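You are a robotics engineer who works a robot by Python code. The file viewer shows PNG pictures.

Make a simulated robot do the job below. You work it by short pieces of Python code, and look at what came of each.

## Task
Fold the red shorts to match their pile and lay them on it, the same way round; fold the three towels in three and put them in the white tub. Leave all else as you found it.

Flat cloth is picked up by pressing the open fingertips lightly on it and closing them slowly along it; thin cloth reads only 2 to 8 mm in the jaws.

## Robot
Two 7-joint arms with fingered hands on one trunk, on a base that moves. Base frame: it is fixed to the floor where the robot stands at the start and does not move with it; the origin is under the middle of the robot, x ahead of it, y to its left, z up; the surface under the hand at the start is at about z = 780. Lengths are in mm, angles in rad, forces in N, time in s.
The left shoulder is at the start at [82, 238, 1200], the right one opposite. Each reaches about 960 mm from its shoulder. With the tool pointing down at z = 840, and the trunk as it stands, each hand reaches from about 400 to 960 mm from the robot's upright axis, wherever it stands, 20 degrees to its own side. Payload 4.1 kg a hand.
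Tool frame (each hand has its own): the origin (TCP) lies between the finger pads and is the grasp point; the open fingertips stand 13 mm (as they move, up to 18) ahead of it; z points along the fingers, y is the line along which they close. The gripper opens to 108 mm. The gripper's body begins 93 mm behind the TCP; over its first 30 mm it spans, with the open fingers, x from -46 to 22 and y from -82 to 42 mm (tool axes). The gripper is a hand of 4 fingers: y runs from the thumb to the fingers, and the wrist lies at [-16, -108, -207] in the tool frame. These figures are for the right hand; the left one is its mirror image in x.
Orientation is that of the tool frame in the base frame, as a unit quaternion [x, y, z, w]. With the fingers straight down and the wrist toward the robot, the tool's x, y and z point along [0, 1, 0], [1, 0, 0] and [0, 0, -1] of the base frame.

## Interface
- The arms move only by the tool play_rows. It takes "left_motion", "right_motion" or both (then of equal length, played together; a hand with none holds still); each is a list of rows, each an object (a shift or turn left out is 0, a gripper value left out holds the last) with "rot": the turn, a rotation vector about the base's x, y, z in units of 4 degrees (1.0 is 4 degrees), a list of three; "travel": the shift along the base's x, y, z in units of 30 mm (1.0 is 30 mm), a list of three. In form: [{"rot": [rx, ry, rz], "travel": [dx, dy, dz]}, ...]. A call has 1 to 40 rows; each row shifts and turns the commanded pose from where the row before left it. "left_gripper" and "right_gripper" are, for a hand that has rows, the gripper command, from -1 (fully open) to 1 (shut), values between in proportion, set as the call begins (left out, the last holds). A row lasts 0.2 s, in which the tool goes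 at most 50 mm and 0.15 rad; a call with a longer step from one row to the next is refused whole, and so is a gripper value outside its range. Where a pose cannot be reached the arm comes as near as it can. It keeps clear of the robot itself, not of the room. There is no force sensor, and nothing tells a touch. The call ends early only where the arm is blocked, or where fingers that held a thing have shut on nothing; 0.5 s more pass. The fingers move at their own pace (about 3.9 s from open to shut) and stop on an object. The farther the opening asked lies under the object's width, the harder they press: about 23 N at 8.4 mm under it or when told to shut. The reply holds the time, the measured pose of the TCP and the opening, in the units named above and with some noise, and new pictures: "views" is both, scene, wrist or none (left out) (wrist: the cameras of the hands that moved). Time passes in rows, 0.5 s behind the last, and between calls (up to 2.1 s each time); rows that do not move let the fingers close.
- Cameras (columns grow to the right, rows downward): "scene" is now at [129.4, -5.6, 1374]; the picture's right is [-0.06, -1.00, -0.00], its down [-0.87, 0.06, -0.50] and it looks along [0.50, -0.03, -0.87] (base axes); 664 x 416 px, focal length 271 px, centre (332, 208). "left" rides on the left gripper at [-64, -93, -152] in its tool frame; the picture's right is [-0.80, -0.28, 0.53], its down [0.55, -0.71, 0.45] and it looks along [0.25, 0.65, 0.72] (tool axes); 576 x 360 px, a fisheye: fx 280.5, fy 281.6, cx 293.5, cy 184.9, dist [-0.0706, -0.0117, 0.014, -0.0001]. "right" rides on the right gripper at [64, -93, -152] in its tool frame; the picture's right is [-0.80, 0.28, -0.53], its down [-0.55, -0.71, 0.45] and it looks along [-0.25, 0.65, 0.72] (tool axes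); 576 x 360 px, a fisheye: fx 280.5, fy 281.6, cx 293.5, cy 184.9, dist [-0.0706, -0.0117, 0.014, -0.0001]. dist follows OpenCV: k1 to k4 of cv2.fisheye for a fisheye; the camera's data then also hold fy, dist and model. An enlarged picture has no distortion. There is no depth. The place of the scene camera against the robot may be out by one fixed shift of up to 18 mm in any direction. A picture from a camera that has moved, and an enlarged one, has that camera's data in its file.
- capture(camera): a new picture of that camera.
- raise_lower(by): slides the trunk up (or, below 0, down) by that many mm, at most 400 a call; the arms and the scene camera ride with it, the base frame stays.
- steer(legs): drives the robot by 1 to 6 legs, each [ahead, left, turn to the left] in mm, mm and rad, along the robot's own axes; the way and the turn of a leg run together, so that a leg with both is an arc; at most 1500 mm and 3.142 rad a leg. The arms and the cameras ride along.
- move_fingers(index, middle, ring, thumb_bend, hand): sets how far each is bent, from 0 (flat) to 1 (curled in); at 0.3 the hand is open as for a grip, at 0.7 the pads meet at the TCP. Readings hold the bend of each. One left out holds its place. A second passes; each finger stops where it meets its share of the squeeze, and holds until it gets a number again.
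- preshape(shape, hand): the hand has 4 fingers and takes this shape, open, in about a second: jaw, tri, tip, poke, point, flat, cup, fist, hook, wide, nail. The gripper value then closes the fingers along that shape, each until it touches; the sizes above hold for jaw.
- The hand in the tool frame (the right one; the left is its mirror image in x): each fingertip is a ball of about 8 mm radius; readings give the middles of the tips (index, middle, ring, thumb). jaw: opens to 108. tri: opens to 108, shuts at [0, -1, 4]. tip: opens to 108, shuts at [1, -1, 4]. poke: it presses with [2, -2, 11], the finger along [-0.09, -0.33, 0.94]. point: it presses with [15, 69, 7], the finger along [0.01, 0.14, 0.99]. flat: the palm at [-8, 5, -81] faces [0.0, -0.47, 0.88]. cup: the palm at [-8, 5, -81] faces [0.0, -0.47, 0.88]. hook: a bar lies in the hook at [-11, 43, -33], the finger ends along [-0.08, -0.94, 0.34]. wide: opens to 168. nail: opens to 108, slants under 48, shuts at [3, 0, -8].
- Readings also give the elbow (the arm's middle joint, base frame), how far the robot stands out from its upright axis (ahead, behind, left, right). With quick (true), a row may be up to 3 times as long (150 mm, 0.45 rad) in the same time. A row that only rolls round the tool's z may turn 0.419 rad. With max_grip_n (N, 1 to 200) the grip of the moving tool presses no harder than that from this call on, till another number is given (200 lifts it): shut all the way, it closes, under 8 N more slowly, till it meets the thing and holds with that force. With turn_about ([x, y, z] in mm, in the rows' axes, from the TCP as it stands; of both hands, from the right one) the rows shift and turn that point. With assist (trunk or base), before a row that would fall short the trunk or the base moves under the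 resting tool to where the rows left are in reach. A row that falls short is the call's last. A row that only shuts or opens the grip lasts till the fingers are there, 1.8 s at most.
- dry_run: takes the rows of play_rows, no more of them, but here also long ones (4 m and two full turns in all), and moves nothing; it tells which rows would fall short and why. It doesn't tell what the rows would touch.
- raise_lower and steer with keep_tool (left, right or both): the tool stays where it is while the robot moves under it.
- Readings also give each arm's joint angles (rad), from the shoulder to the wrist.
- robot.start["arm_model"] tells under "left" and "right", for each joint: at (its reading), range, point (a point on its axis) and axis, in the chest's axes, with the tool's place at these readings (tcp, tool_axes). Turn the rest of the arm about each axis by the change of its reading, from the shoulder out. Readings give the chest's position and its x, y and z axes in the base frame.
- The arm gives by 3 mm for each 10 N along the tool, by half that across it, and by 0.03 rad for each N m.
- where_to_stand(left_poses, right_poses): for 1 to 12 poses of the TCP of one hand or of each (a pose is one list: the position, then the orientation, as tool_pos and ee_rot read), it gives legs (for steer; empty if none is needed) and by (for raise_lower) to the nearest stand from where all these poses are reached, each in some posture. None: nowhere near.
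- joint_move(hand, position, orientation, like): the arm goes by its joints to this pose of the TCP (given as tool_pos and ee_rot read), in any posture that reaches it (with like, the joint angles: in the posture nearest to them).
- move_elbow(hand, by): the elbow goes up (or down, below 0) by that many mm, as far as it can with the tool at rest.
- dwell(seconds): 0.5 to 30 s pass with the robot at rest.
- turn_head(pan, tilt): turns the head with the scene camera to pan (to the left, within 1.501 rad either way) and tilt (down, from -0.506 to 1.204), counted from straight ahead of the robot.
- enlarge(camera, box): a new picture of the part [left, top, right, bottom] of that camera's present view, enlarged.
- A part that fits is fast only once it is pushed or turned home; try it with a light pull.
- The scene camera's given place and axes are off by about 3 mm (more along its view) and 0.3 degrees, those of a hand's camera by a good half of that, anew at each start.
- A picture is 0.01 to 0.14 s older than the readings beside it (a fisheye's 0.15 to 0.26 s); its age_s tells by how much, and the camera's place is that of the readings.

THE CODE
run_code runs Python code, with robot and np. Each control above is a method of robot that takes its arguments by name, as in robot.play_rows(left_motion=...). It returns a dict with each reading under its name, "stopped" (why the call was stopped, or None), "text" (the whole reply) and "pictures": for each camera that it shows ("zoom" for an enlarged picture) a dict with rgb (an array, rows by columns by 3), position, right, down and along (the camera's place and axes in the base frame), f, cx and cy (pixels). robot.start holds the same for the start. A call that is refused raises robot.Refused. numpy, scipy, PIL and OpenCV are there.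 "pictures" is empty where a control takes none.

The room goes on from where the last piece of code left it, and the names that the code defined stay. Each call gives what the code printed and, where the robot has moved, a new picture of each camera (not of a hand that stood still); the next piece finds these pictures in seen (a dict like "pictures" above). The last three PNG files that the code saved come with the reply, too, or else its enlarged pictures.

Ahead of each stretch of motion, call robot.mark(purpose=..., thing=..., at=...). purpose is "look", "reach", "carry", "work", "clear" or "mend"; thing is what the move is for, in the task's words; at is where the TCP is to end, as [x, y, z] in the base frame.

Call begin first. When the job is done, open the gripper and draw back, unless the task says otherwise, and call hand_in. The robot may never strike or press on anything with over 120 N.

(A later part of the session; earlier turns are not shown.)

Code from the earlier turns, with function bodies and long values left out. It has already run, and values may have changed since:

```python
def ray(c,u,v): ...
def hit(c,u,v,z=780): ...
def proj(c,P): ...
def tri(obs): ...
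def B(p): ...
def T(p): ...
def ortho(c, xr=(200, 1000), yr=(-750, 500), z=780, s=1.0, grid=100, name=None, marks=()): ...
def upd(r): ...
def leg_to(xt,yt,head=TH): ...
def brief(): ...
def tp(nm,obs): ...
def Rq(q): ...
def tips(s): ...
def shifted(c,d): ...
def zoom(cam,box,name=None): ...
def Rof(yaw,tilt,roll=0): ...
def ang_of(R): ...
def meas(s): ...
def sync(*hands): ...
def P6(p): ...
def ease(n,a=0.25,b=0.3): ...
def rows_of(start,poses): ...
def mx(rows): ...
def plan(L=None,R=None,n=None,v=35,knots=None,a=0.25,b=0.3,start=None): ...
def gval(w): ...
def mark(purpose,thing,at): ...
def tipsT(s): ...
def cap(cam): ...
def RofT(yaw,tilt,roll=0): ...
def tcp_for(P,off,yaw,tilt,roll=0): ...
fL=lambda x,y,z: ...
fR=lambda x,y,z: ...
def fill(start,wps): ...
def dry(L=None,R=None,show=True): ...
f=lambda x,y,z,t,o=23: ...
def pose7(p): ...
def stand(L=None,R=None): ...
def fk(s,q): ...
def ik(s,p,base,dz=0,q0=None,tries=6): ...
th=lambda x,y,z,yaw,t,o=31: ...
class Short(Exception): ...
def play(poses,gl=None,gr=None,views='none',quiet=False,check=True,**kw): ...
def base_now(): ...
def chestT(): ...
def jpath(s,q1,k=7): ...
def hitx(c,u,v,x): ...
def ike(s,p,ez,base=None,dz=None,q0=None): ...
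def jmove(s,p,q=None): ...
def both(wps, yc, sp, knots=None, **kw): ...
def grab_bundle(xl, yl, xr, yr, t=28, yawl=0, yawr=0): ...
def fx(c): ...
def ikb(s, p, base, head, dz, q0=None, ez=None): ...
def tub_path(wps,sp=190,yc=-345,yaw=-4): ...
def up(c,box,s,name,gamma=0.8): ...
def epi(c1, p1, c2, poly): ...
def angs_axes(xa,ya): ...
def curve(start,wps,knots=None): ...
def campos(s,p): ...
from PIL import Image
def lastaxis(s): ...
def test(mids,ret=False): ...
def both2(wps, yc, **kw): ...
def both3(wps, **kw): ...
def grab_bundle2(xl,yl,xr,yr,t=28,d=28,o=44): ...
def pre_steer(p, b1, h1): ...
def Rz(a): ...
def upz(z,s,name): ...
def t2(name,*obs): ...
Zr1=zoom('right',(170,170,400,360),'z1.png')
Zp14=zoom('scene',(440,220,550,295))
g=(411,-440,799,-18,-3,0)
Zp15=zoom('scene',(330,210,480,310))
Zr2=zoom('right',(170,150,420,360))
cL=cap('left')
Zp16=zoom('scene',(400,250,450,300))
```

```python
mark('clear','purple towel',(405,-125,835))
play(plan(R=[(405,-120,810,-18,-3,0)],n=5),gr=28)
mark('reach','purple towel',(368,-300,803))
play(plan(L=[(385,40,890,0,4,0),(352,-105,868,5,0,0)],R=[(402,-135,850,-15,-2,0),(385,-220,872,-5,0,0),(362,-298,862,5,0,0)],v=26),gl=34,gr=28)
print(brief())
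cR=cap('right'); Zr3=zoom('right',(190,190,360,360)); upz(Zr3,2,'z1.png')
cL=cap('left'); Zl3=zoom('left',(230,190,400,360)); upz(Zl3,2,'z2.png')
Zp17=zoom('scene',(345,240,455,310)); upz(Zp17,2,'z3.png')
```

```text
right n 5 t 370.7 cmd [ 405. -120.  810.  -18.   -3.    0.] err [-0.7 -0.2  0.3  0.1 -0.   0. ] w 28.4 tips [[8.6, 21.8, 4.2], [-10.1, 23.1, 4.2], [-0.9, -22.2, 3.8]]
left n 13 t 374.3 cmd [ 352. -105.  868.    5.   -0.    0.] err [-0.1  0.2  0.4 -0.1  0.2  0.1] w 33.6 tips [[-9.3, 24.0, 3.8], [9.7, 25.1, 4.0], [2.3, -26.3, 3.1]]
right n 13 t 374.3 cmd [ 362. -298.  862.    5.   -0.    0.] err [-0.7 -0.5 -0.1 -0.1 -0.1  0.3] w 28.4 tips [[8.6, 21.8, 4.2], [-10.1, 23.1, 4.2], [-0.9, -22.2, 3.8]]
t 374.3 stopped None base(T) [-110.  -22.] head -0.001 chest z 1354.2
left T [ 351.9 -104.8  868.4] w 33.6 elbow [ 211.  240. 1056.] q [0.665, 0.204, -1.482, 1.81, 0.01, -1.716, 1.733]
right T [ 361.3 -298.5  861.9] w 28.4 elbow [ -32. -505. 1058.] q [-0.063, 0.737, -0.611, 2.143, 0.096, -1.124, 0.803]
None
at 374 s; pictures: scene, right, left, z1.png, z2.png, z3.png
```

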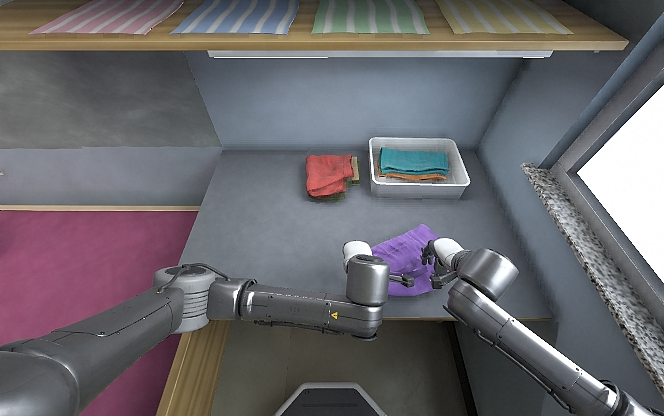

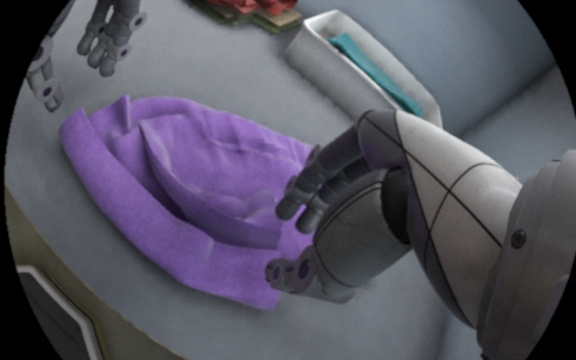

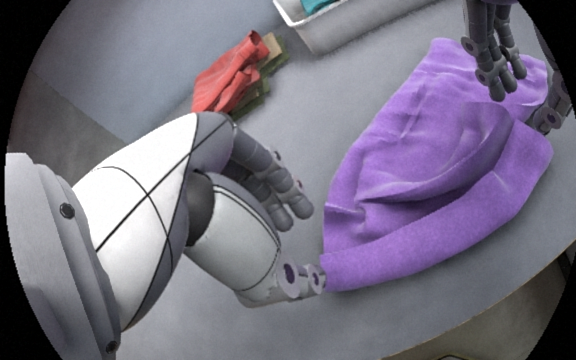

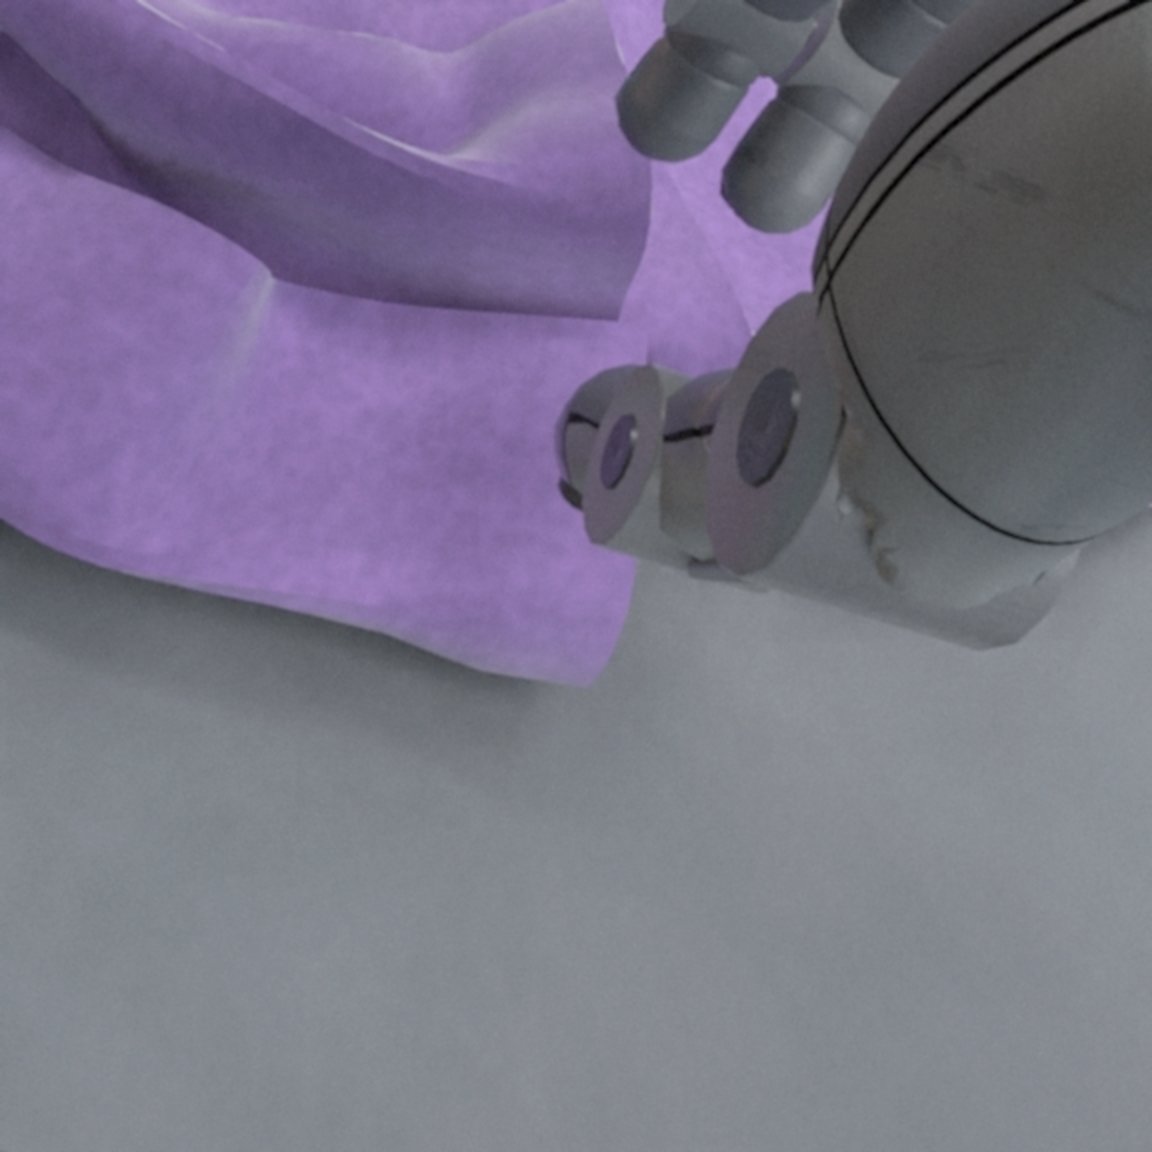

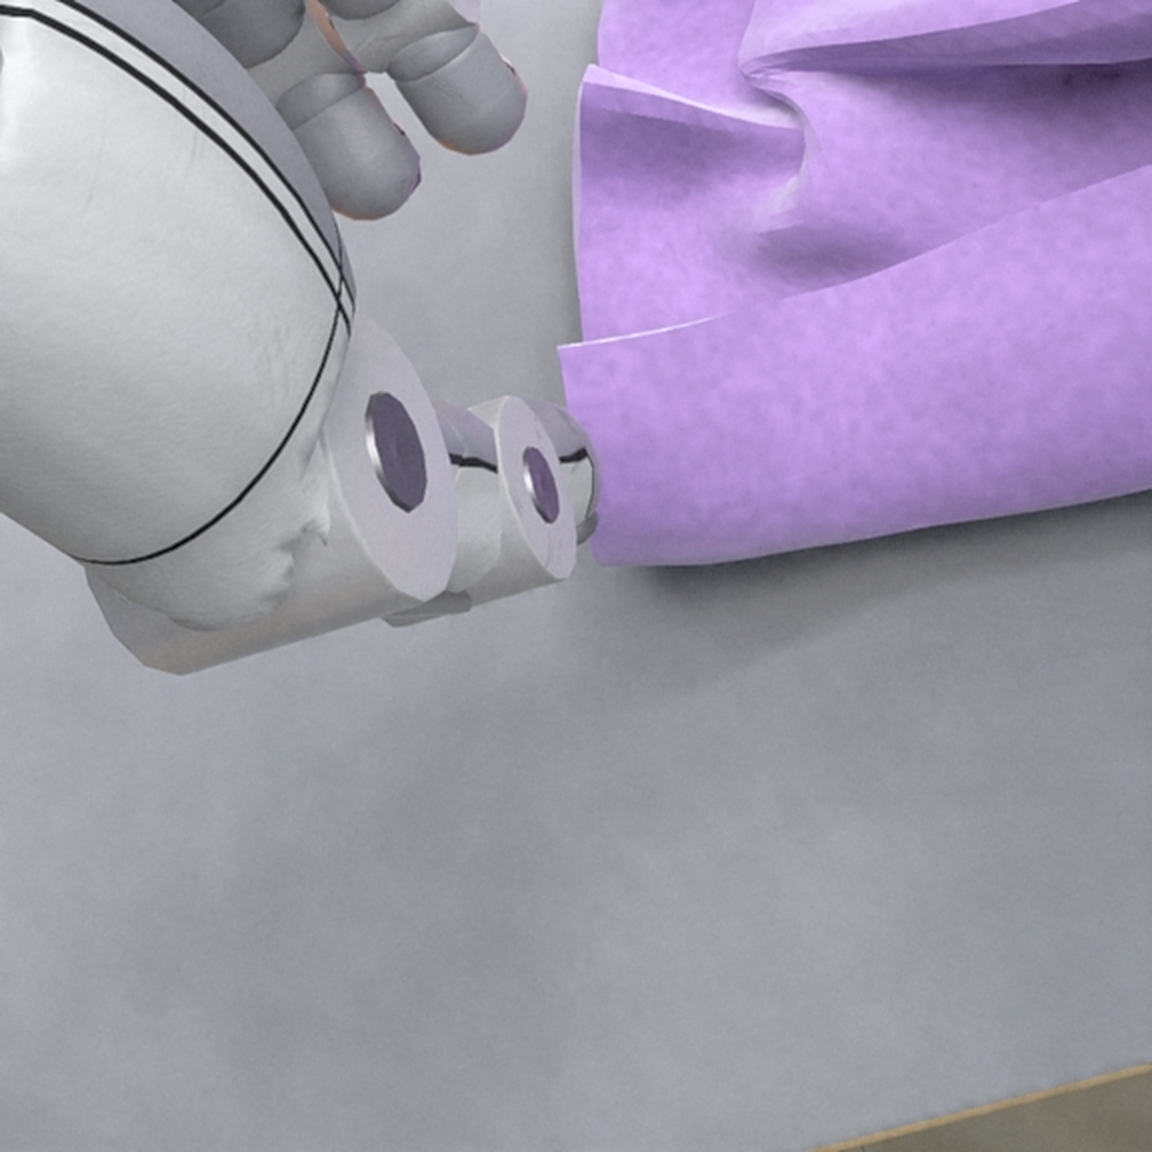

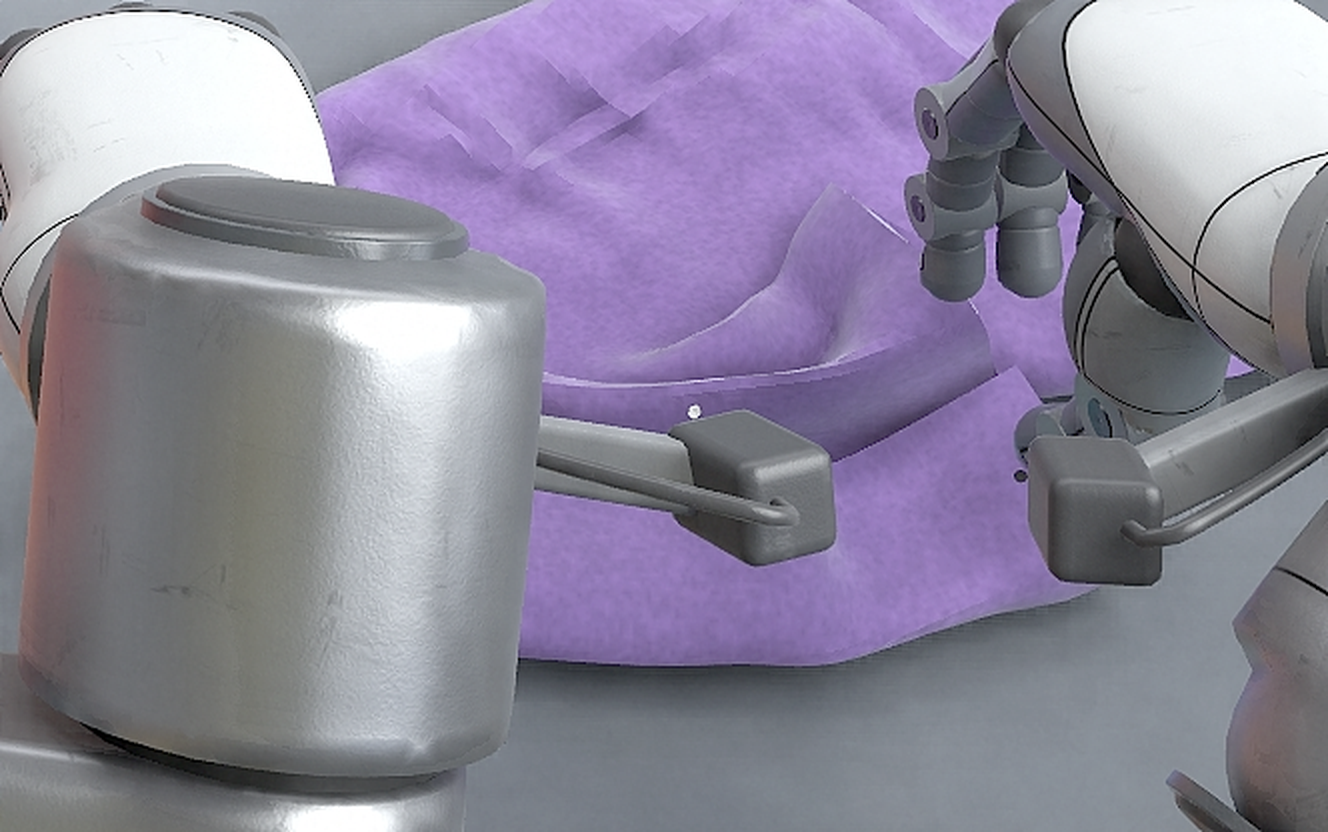

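```python
Zr4=zoom('right',(45,80,165,200)); upz(Zr4,2,'z1.png')
Zl4=zoom('left',(460,80,570,190)); upz(Zl4,2,'z2.png')
t2('Bc',(Zr3,648,322),(Zp16,749,347))
t2('pleat',(Zr3,273,276),(Zp16,455,497))
t2('Rfold',(Zr3,592,686),(Zp16,903,643))
t2('ridgeEnd',(Zr3,651,205),(Zp16,700,278))
t2('ridgeMid',(Zr3,455,160),(Zp16,515,328))
```

```text
Bc [ 381.  -315.9  812.3] [1.2 1.2]
pleat [ 352.8 -260.7  812. ] [1.1 1.1]
Rfold [ 329.3 -331.7  809.5] [0.5 0.5]
ridgeEnd [ 378.3 -297.8  844.4] [1.4 1.4]
ridgeMid [ 379.6 -273.1  821.5] [1.1 1.1]
at 374 s; pictures: z1.png, z2.png
```

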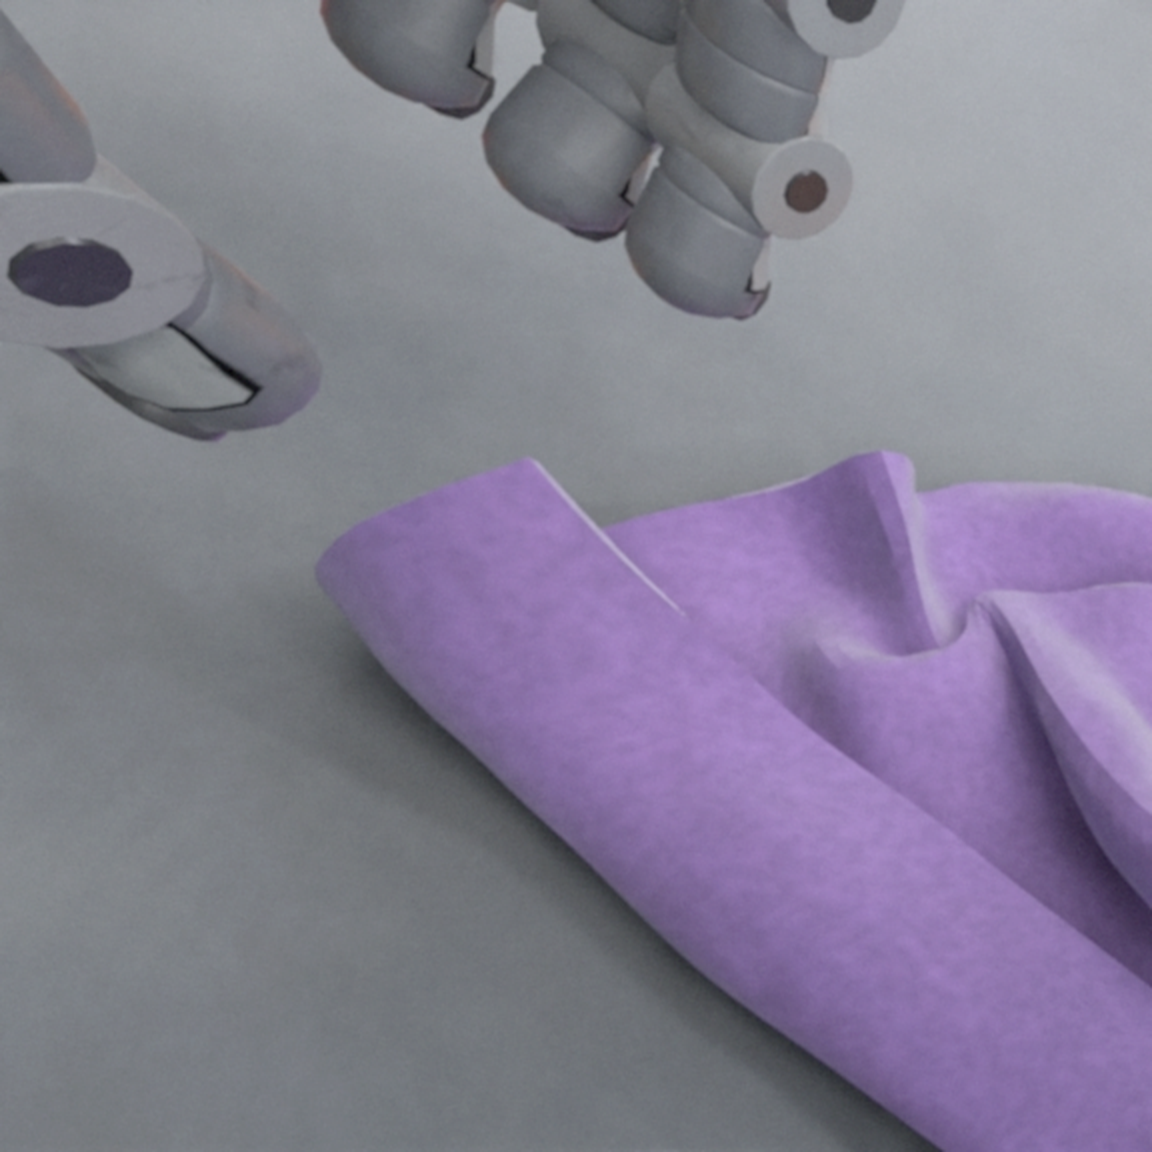

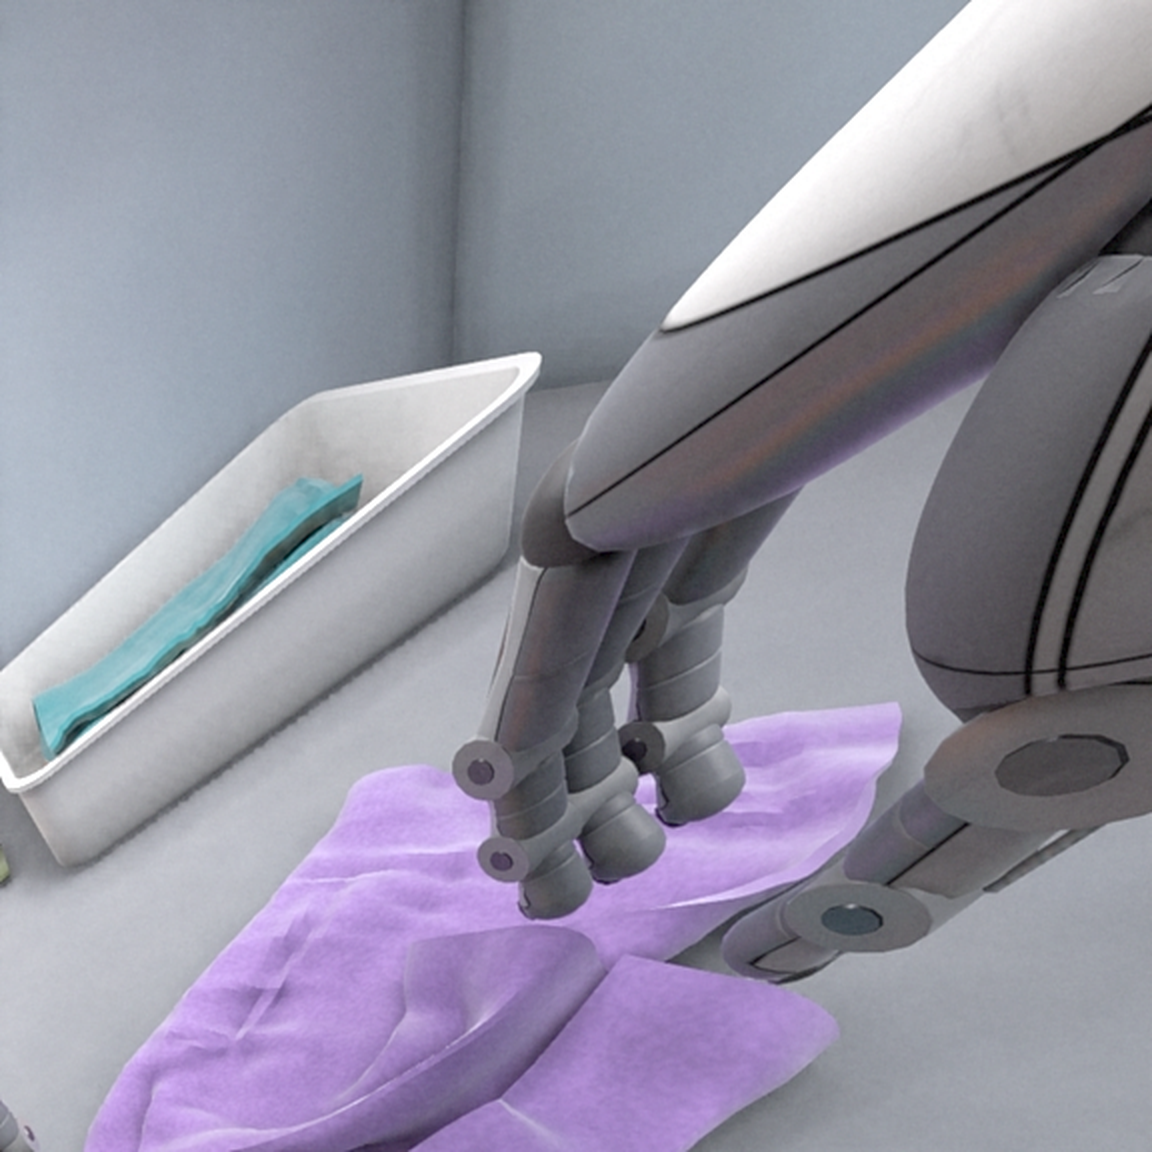

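```python
t2('A',(Zl3,560,348),(Zr4,533,459))
t2('Afold',(Zl3,603,563),(Zr4,317,572))
t2('hump',(Zl3,592,68),(Zr4,890,452))
t2('hem',(Zl3,725,317),(Zr4,685,613))
pl=[(x/2,y/2) for x,y in [(533,459),(600,530),(685,613),(760,685),(830,740),(1000,870),(1150,985)]]
for p1 in [(640,335),(800,295),(870,273),(1000,220),(1140,167)]: print(epi(Zl3,(p1[0]/2,p1[1]/2),Zr4,pl))
t2('Bc',(Zr3,648,322),(Zp16,749,347),(Zl4,622,956))
t2('pleat',(Zr3,273,276),(Zp16,455,497),(Zl4,500,1098))
t2('Rfold',(Zr3,592,686),(Zp16,903,643),(Zl4,838,1035))
```

```text
A [ 350.4 -104.5  837.5] [0.6 0.6]
Afold [326.9 -93.7 818.3] [0.7 0.7]
hump [ 393.8 -121.2  831.3] [0.4 0.4]
hem [ 351.1 -124.5  822. ] [0.8 0.8]
(0.027758806017606764, array([ 364., -103.,  798.]), array([330., 294.]))
(0.006969631280966291, array([573., -27., 296.]), array([500., 435.]))
(0.7289748140995249, array([ 357., -143.,  800.]), array([415., 370.]))
(0.5807839030972168, array([ 335., -167.,  851.]), array([415., 370.]))
(0.6525462670529317, array([ 321., -182.,  883.]), array([415., 370.]))
Bc [ 376.8 -313.9  817.7] [1.1 2.3 2.6]
pleat [ 351.2 -260.4  813.7] [0.4 1.9 1.6]
Rfold [ 330.9 -334.2  802.9] [0.4 1.3 1.5]
at 374 s; pictures: none, as the robot has not moved
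```

```python
gA=np.array((339,-123,816,4,-30,0),float); zA=RofT(*gA[3:])[:,2]
pre=gA.copy(); pre[:3]-=28*zA; pre[0]+=2
mark('reach','purple towel',gA)
play(plan(L=[pre,gA],v=14,b=0.4),gl=24)
print(tipsT('left').round())
Zr4=zoom('right',(45,80,165,200)); upz(Zr4,2,'z1.png')
Zl3=zoom('left',(250,180,400,330)); upz(Zl3,2,'z2.png')
```

```text
left n 10 t 376.6 cmd [ 339. -123.  816.    4.  -30.   -0.] err [0.2 0.  0.4 0.3 0.2 0.1] w 24.0 tips [[-8.1, 19.7, 3.4], [9.8, 20.0, 4.1], [1.6, -20.5, 3.2]]
[[ 355. -130.  804.]
 [ 354. -112.  803.]
 [ 355.  -94.  806.]
 [ 320. -123.  824.]]
at 377 s; pictures: scene, left, z1.png, z2.png
```

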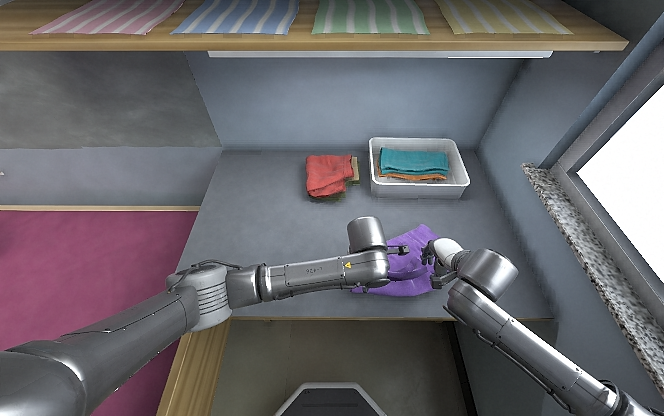

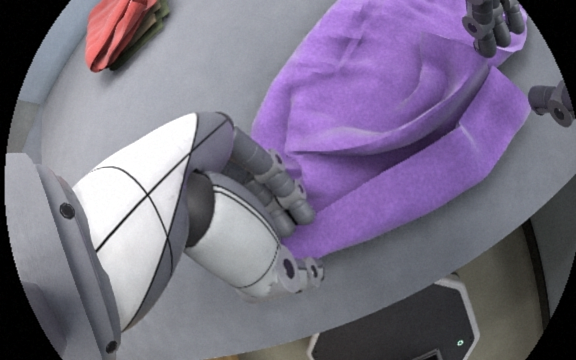

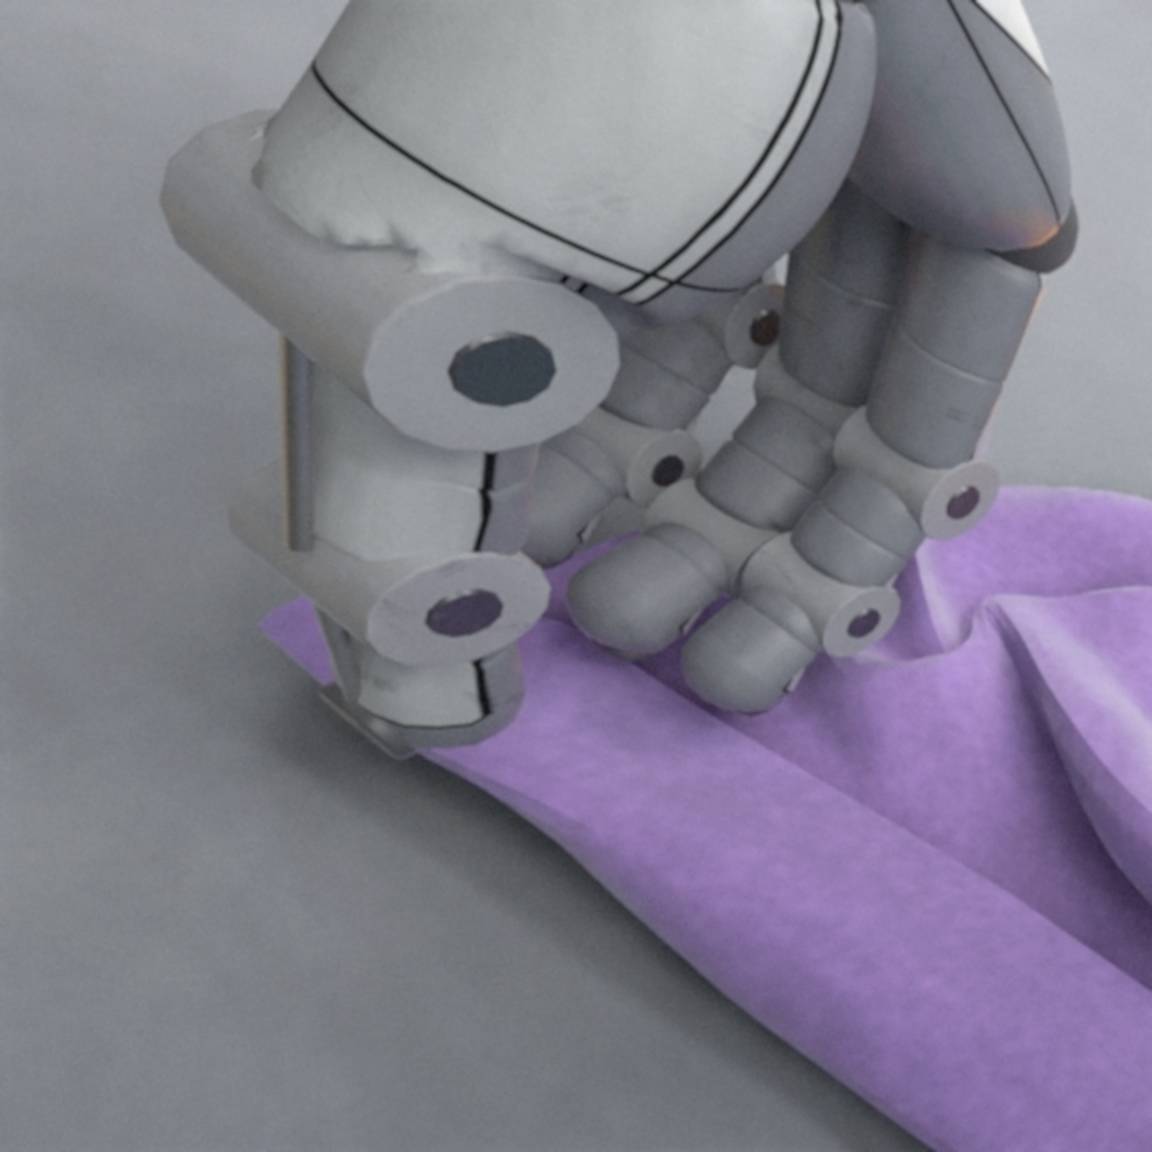

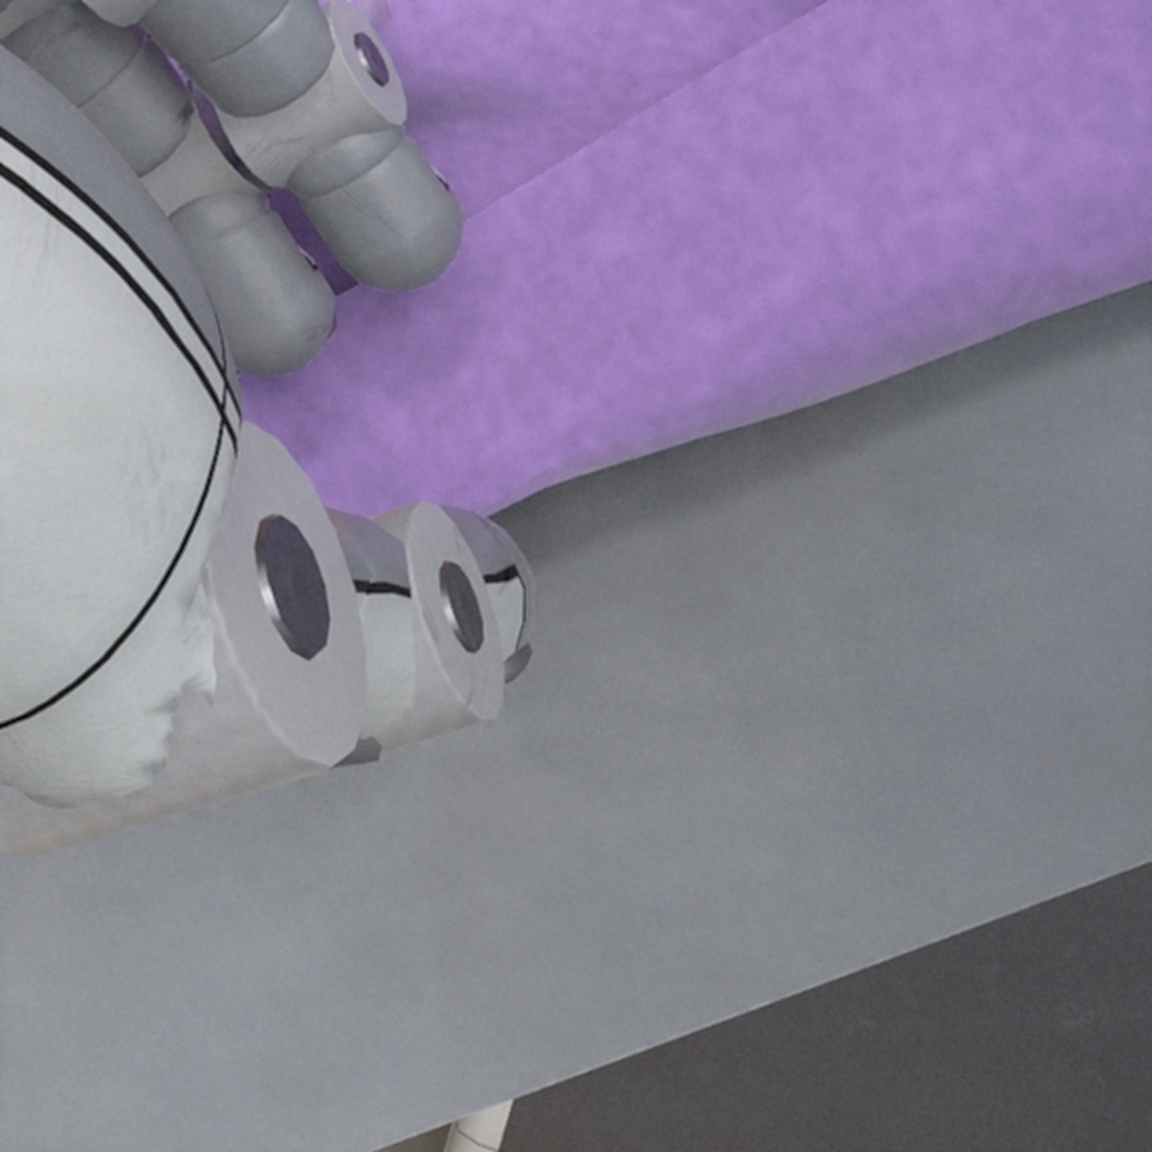

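```python
for z in (792,798,804):
    print(z,[T(hit(Zl3,u/2,v/2,z)).round()[:2].tolist() for u,v in [(335,295),(360,285),(465,215),(650,105),(830,0)]],[T(hit(Zr4,u/2,v/2,z)).round()[:2].tolist() for u,v in [(545,620),(640,665),(740,730),(830,780),(1000,890)]])
    print('   fold',[T(hit(Zl3,u/2,v/2,z)).round()[:2].tolist() for u,v in [(490,513),(560,482),(800,405)]],[T(hit(Zr4,u/2,v/2,z)).round()[:2].tolist() for u,v in [(260,628),(420,750),(560,845),(310,598)]])
Zs=zoom('scene',(335,270,395,308)); upz(Zs,2,'z3.png')
Zr5=zoom('right',(65,125,125,185)); upz(Zr5,2,'z1.png')
```

```text
792 [[351.0, -117.0], [350.0, -121.0], [352.0, -136.0], [353.0, -161.0], [353.0, -183.0]] [[350.0, -96.0], [353.0, -110.0], [353.0, -129.0], [355.0, -145.0], [356.0, -179.0]]
   fold [[320.0, -122.0], [320.0, -131.0], [316.0, -159.0]] [[325.0, -78.0], [322.0, -106.0], [321.0, -130.0], [332.0, -77.0]]
798 [[350.0, -119.0], [350.0, -123.0], [351.0, -137.0], [352.0, -162.0], [353.0, -184.0]] [[348.0, -100.0], [351.0, -114.0], [351.0, -132.0], [352.0, -148.0], [353.0, -181.0]]
   fold [[321.0, -124.0], [321.0, -133.0], [317.0, -160.0]] [[323.0, -83.0], [321.0, -110.0], [320.0, -133.0], [331.0, -81.0]]
804 [[350.0, -121.0], [350.0, -125.0], [351.0, -139.0], [352.0, -162.0], [352.0, -184.0]] [[346.0, -104.0], [348.0, -117.0], [348.0, -135.0], [350.0, -150.0], [351.0, -183.0]]
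   fold [[321.0, -126.0], [321.0, -135.0], [318.0, -161.0]] [[321.0, -87.0], [319.0, -113.0], [318.0, -136.0], [329.0, -86.0]]
at 377 s; pictures: z3.png, z1.png
```

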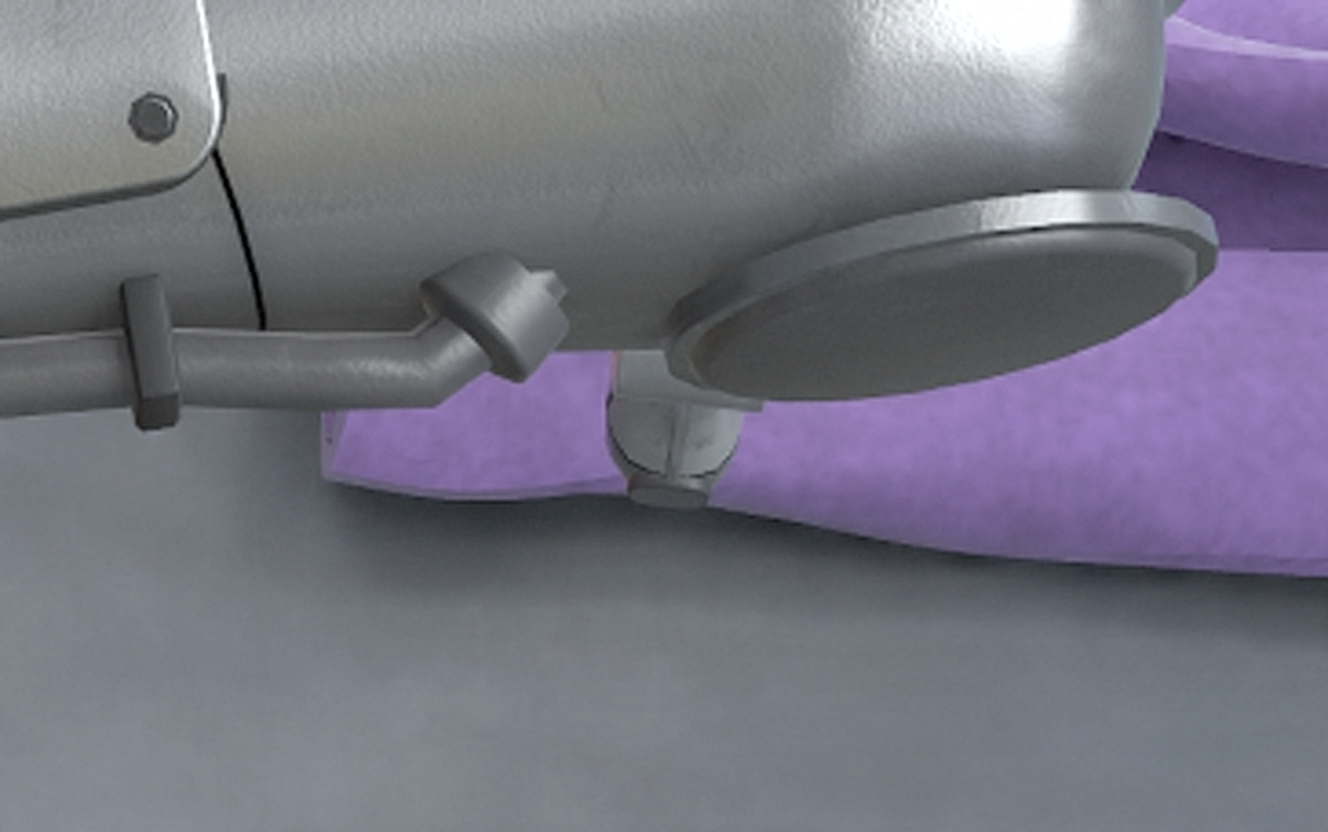

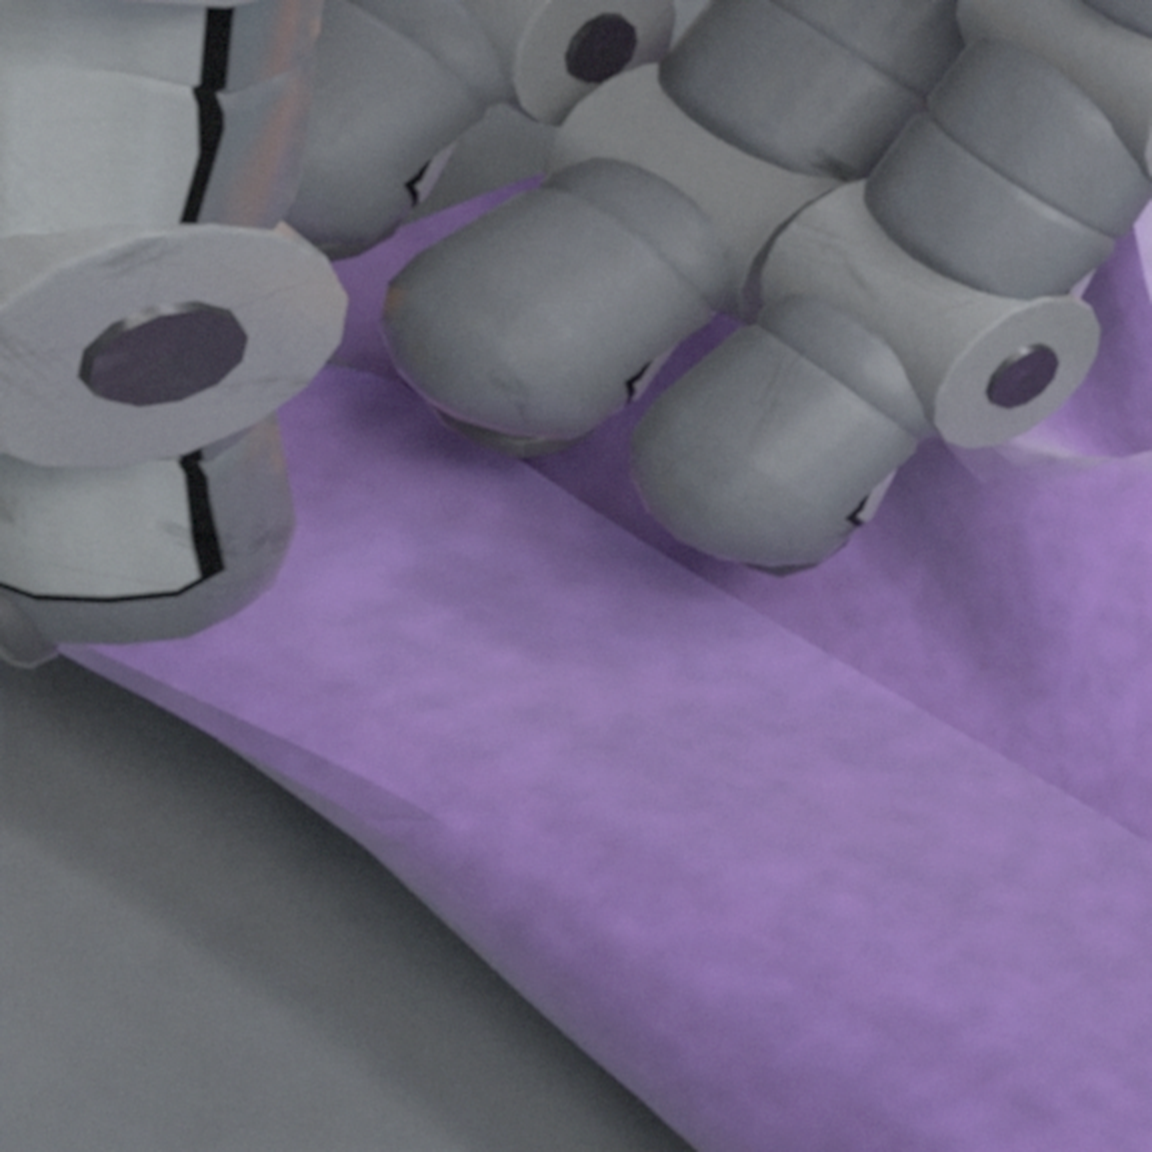

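```python
play(plan(L=[(353,-118,818,4,-30,0)],n=3))
print(tipsT('left').round())
Zr5=zoom('right',(50,105,130,185)); upz(Zr5,2,'z1.png')
Zl3=zoom('left',(250,180,400,330)); upz(Zl3,2,'z2.png')
```

```text
left n 3 t 377.6 cmd [ 353. -118.  818.    4.  -30.   -0.] err [-0.   0.5  0.3  0.2  0.1  0.1] w 24.0 tips [[-8.1, 19.7, 3.4], [9.8, 20.0, 4.1], [1.6, -20.5, 3.2]]
[[ 369. -124.  806.]
 [ 368. -107.  805.]
 [ 369.  -89.  808.]
 [ 334. -117.  826.]]
at 378 s; pictures: scene, left, z1.png, z2.png
```

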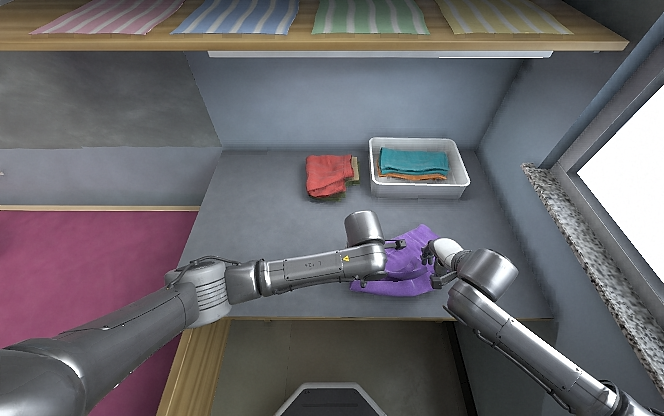

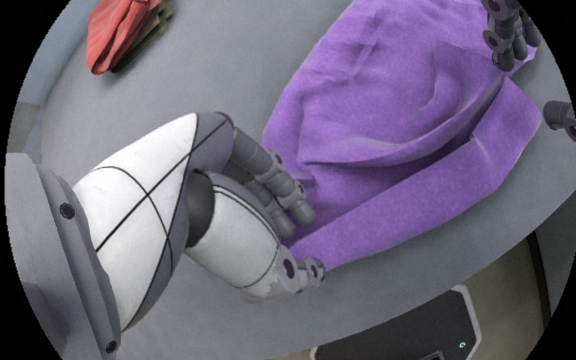

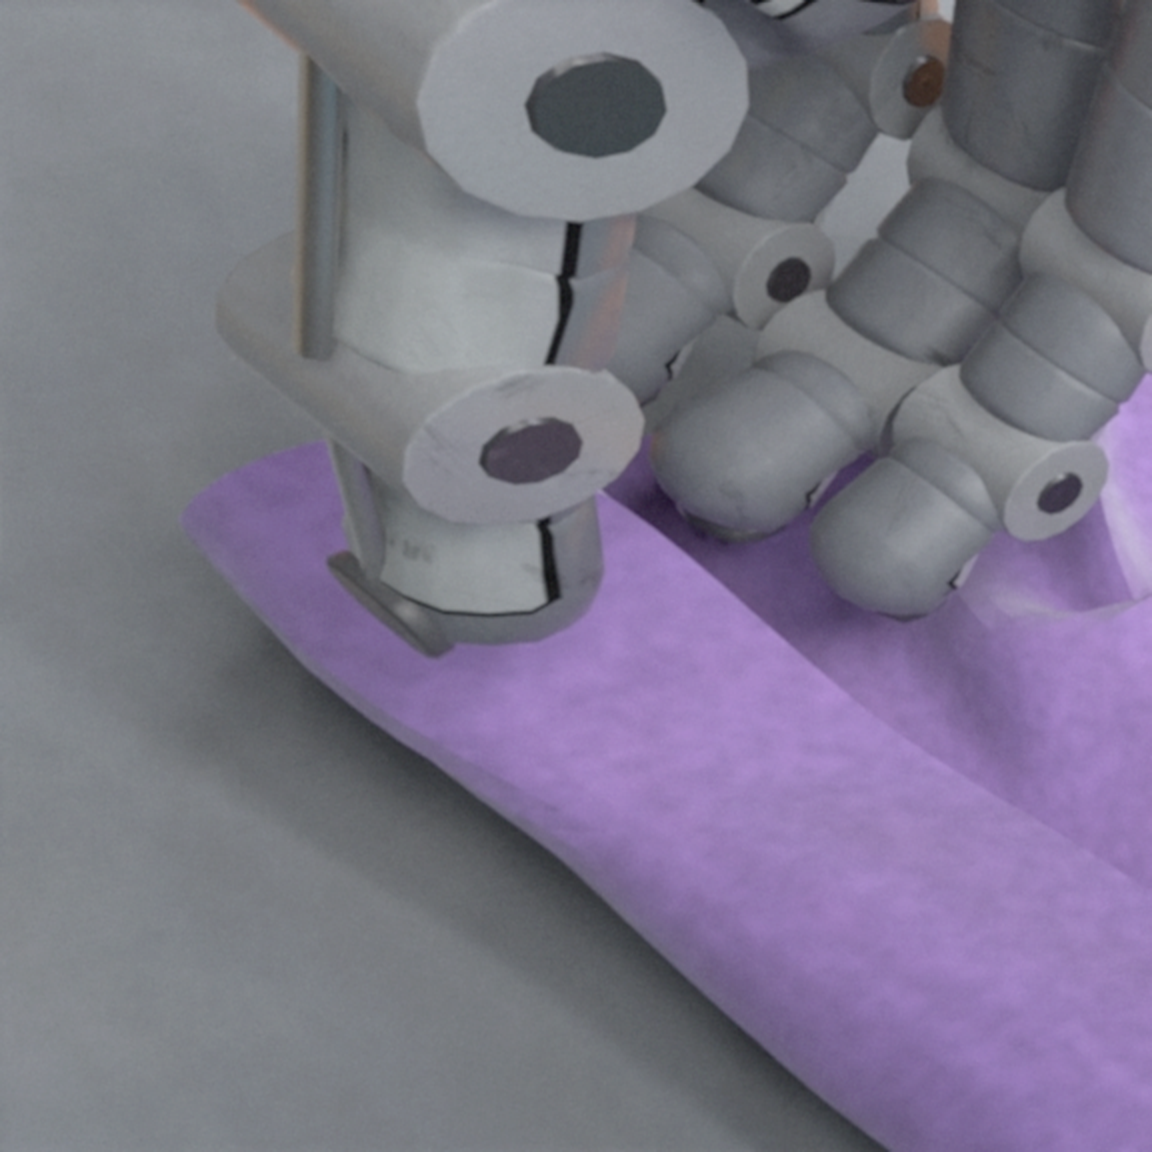

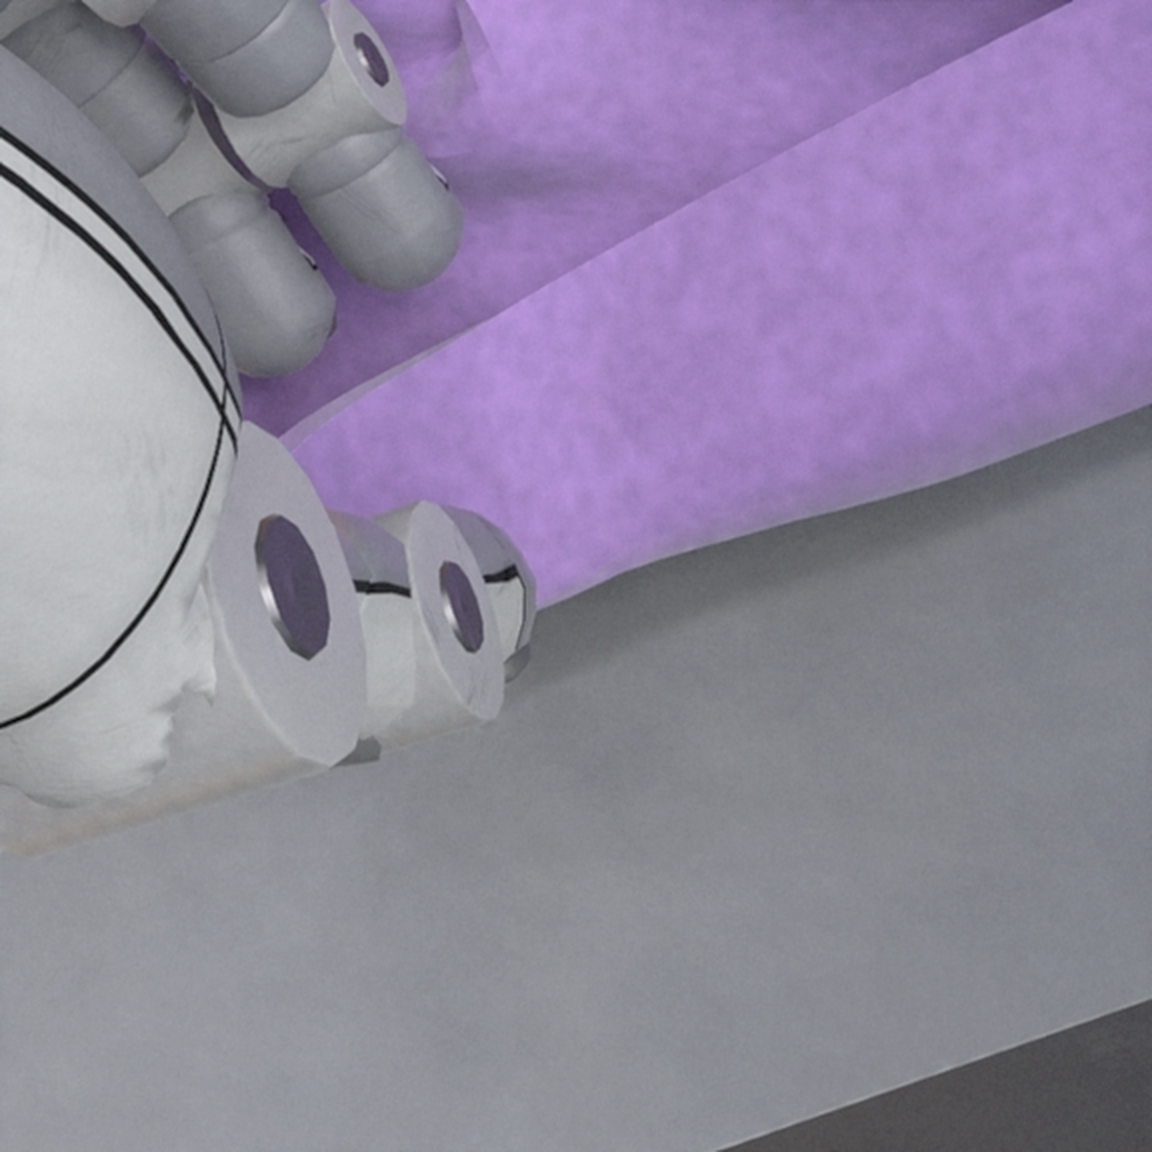

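```python
pts=[T(hit(Zl3,u/2,v/2,810)).round() for u,v in [(295,445),(380,385),(480,325),(700,200)]]; print(pts)
for u,v in [(603,493),(680,550),(760,620),(850,695),(950,765)]:
    print([hitx(Zr5,u/2,v/2,x).round().tolist() for x in (347,349,351)])
print([hitx(Zr5,u/2,v/2,323).round().tolist() for u,v in [(182,517),(300,660),(430,760)]])
```

```text
[array([ 351., -106.,  810.]), array([ 353., -118.,  810.]), array([ 353., -131.,  810.]), array([ 354., -157.,  810.])]
[[347.0, -111.0, 821.0], [349.0, -108.0, 817.0], [351.0, -105.0, 812.0]]
[[347.0, -120.0, 820.0], [349.0, -117.0, 816.0], [351.0, -114.0, 811.0]]
[[347.0, -128.0, 817.0], [349.0, -126.0, 812.0], [351.0, -123.0, 807.0]]
[[347.0, -139.0, 814.0], [349.0, -136.0, 809.0], [351.0, -134.0, 804.0]]
[[347.0, -151.0, 813.0], [349.0, -149.0, 808.0], [351.0, -147.0, 803.0]]
[[323.0, -94.0, 818.0], [323.0, -99.0, 799.0], [323.0, -111.0, 793.0]]
at 378 s; pictures: none, as the robot has not moved
```

```python
gA=(333,-112,814,3,-30,0)
play(plan(L=[(348,-114,813.5,3,-30,0),gA],n=5))
Zr5=zoom('right',(50,105,130,185)); upz(Zr5,2,'z1.png')
Zl3=zoom('left',(250,180,400,330)); upz(Zl3,2,'z2.png')
```

```text
left n 5 t 379.3 cmd [ 333. -112.  814.    3.  -30.    0.] err [-0.3  0.6  0.5  0.3  0.1  0.2] w 24.0 tips [[-8.1, 19.7, 3.4], [9.8, 20.0, 4.1], [1.6, -20.5, 3.2]]
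at 379 s; pictures: scene, left, z1.png, z2.png
```

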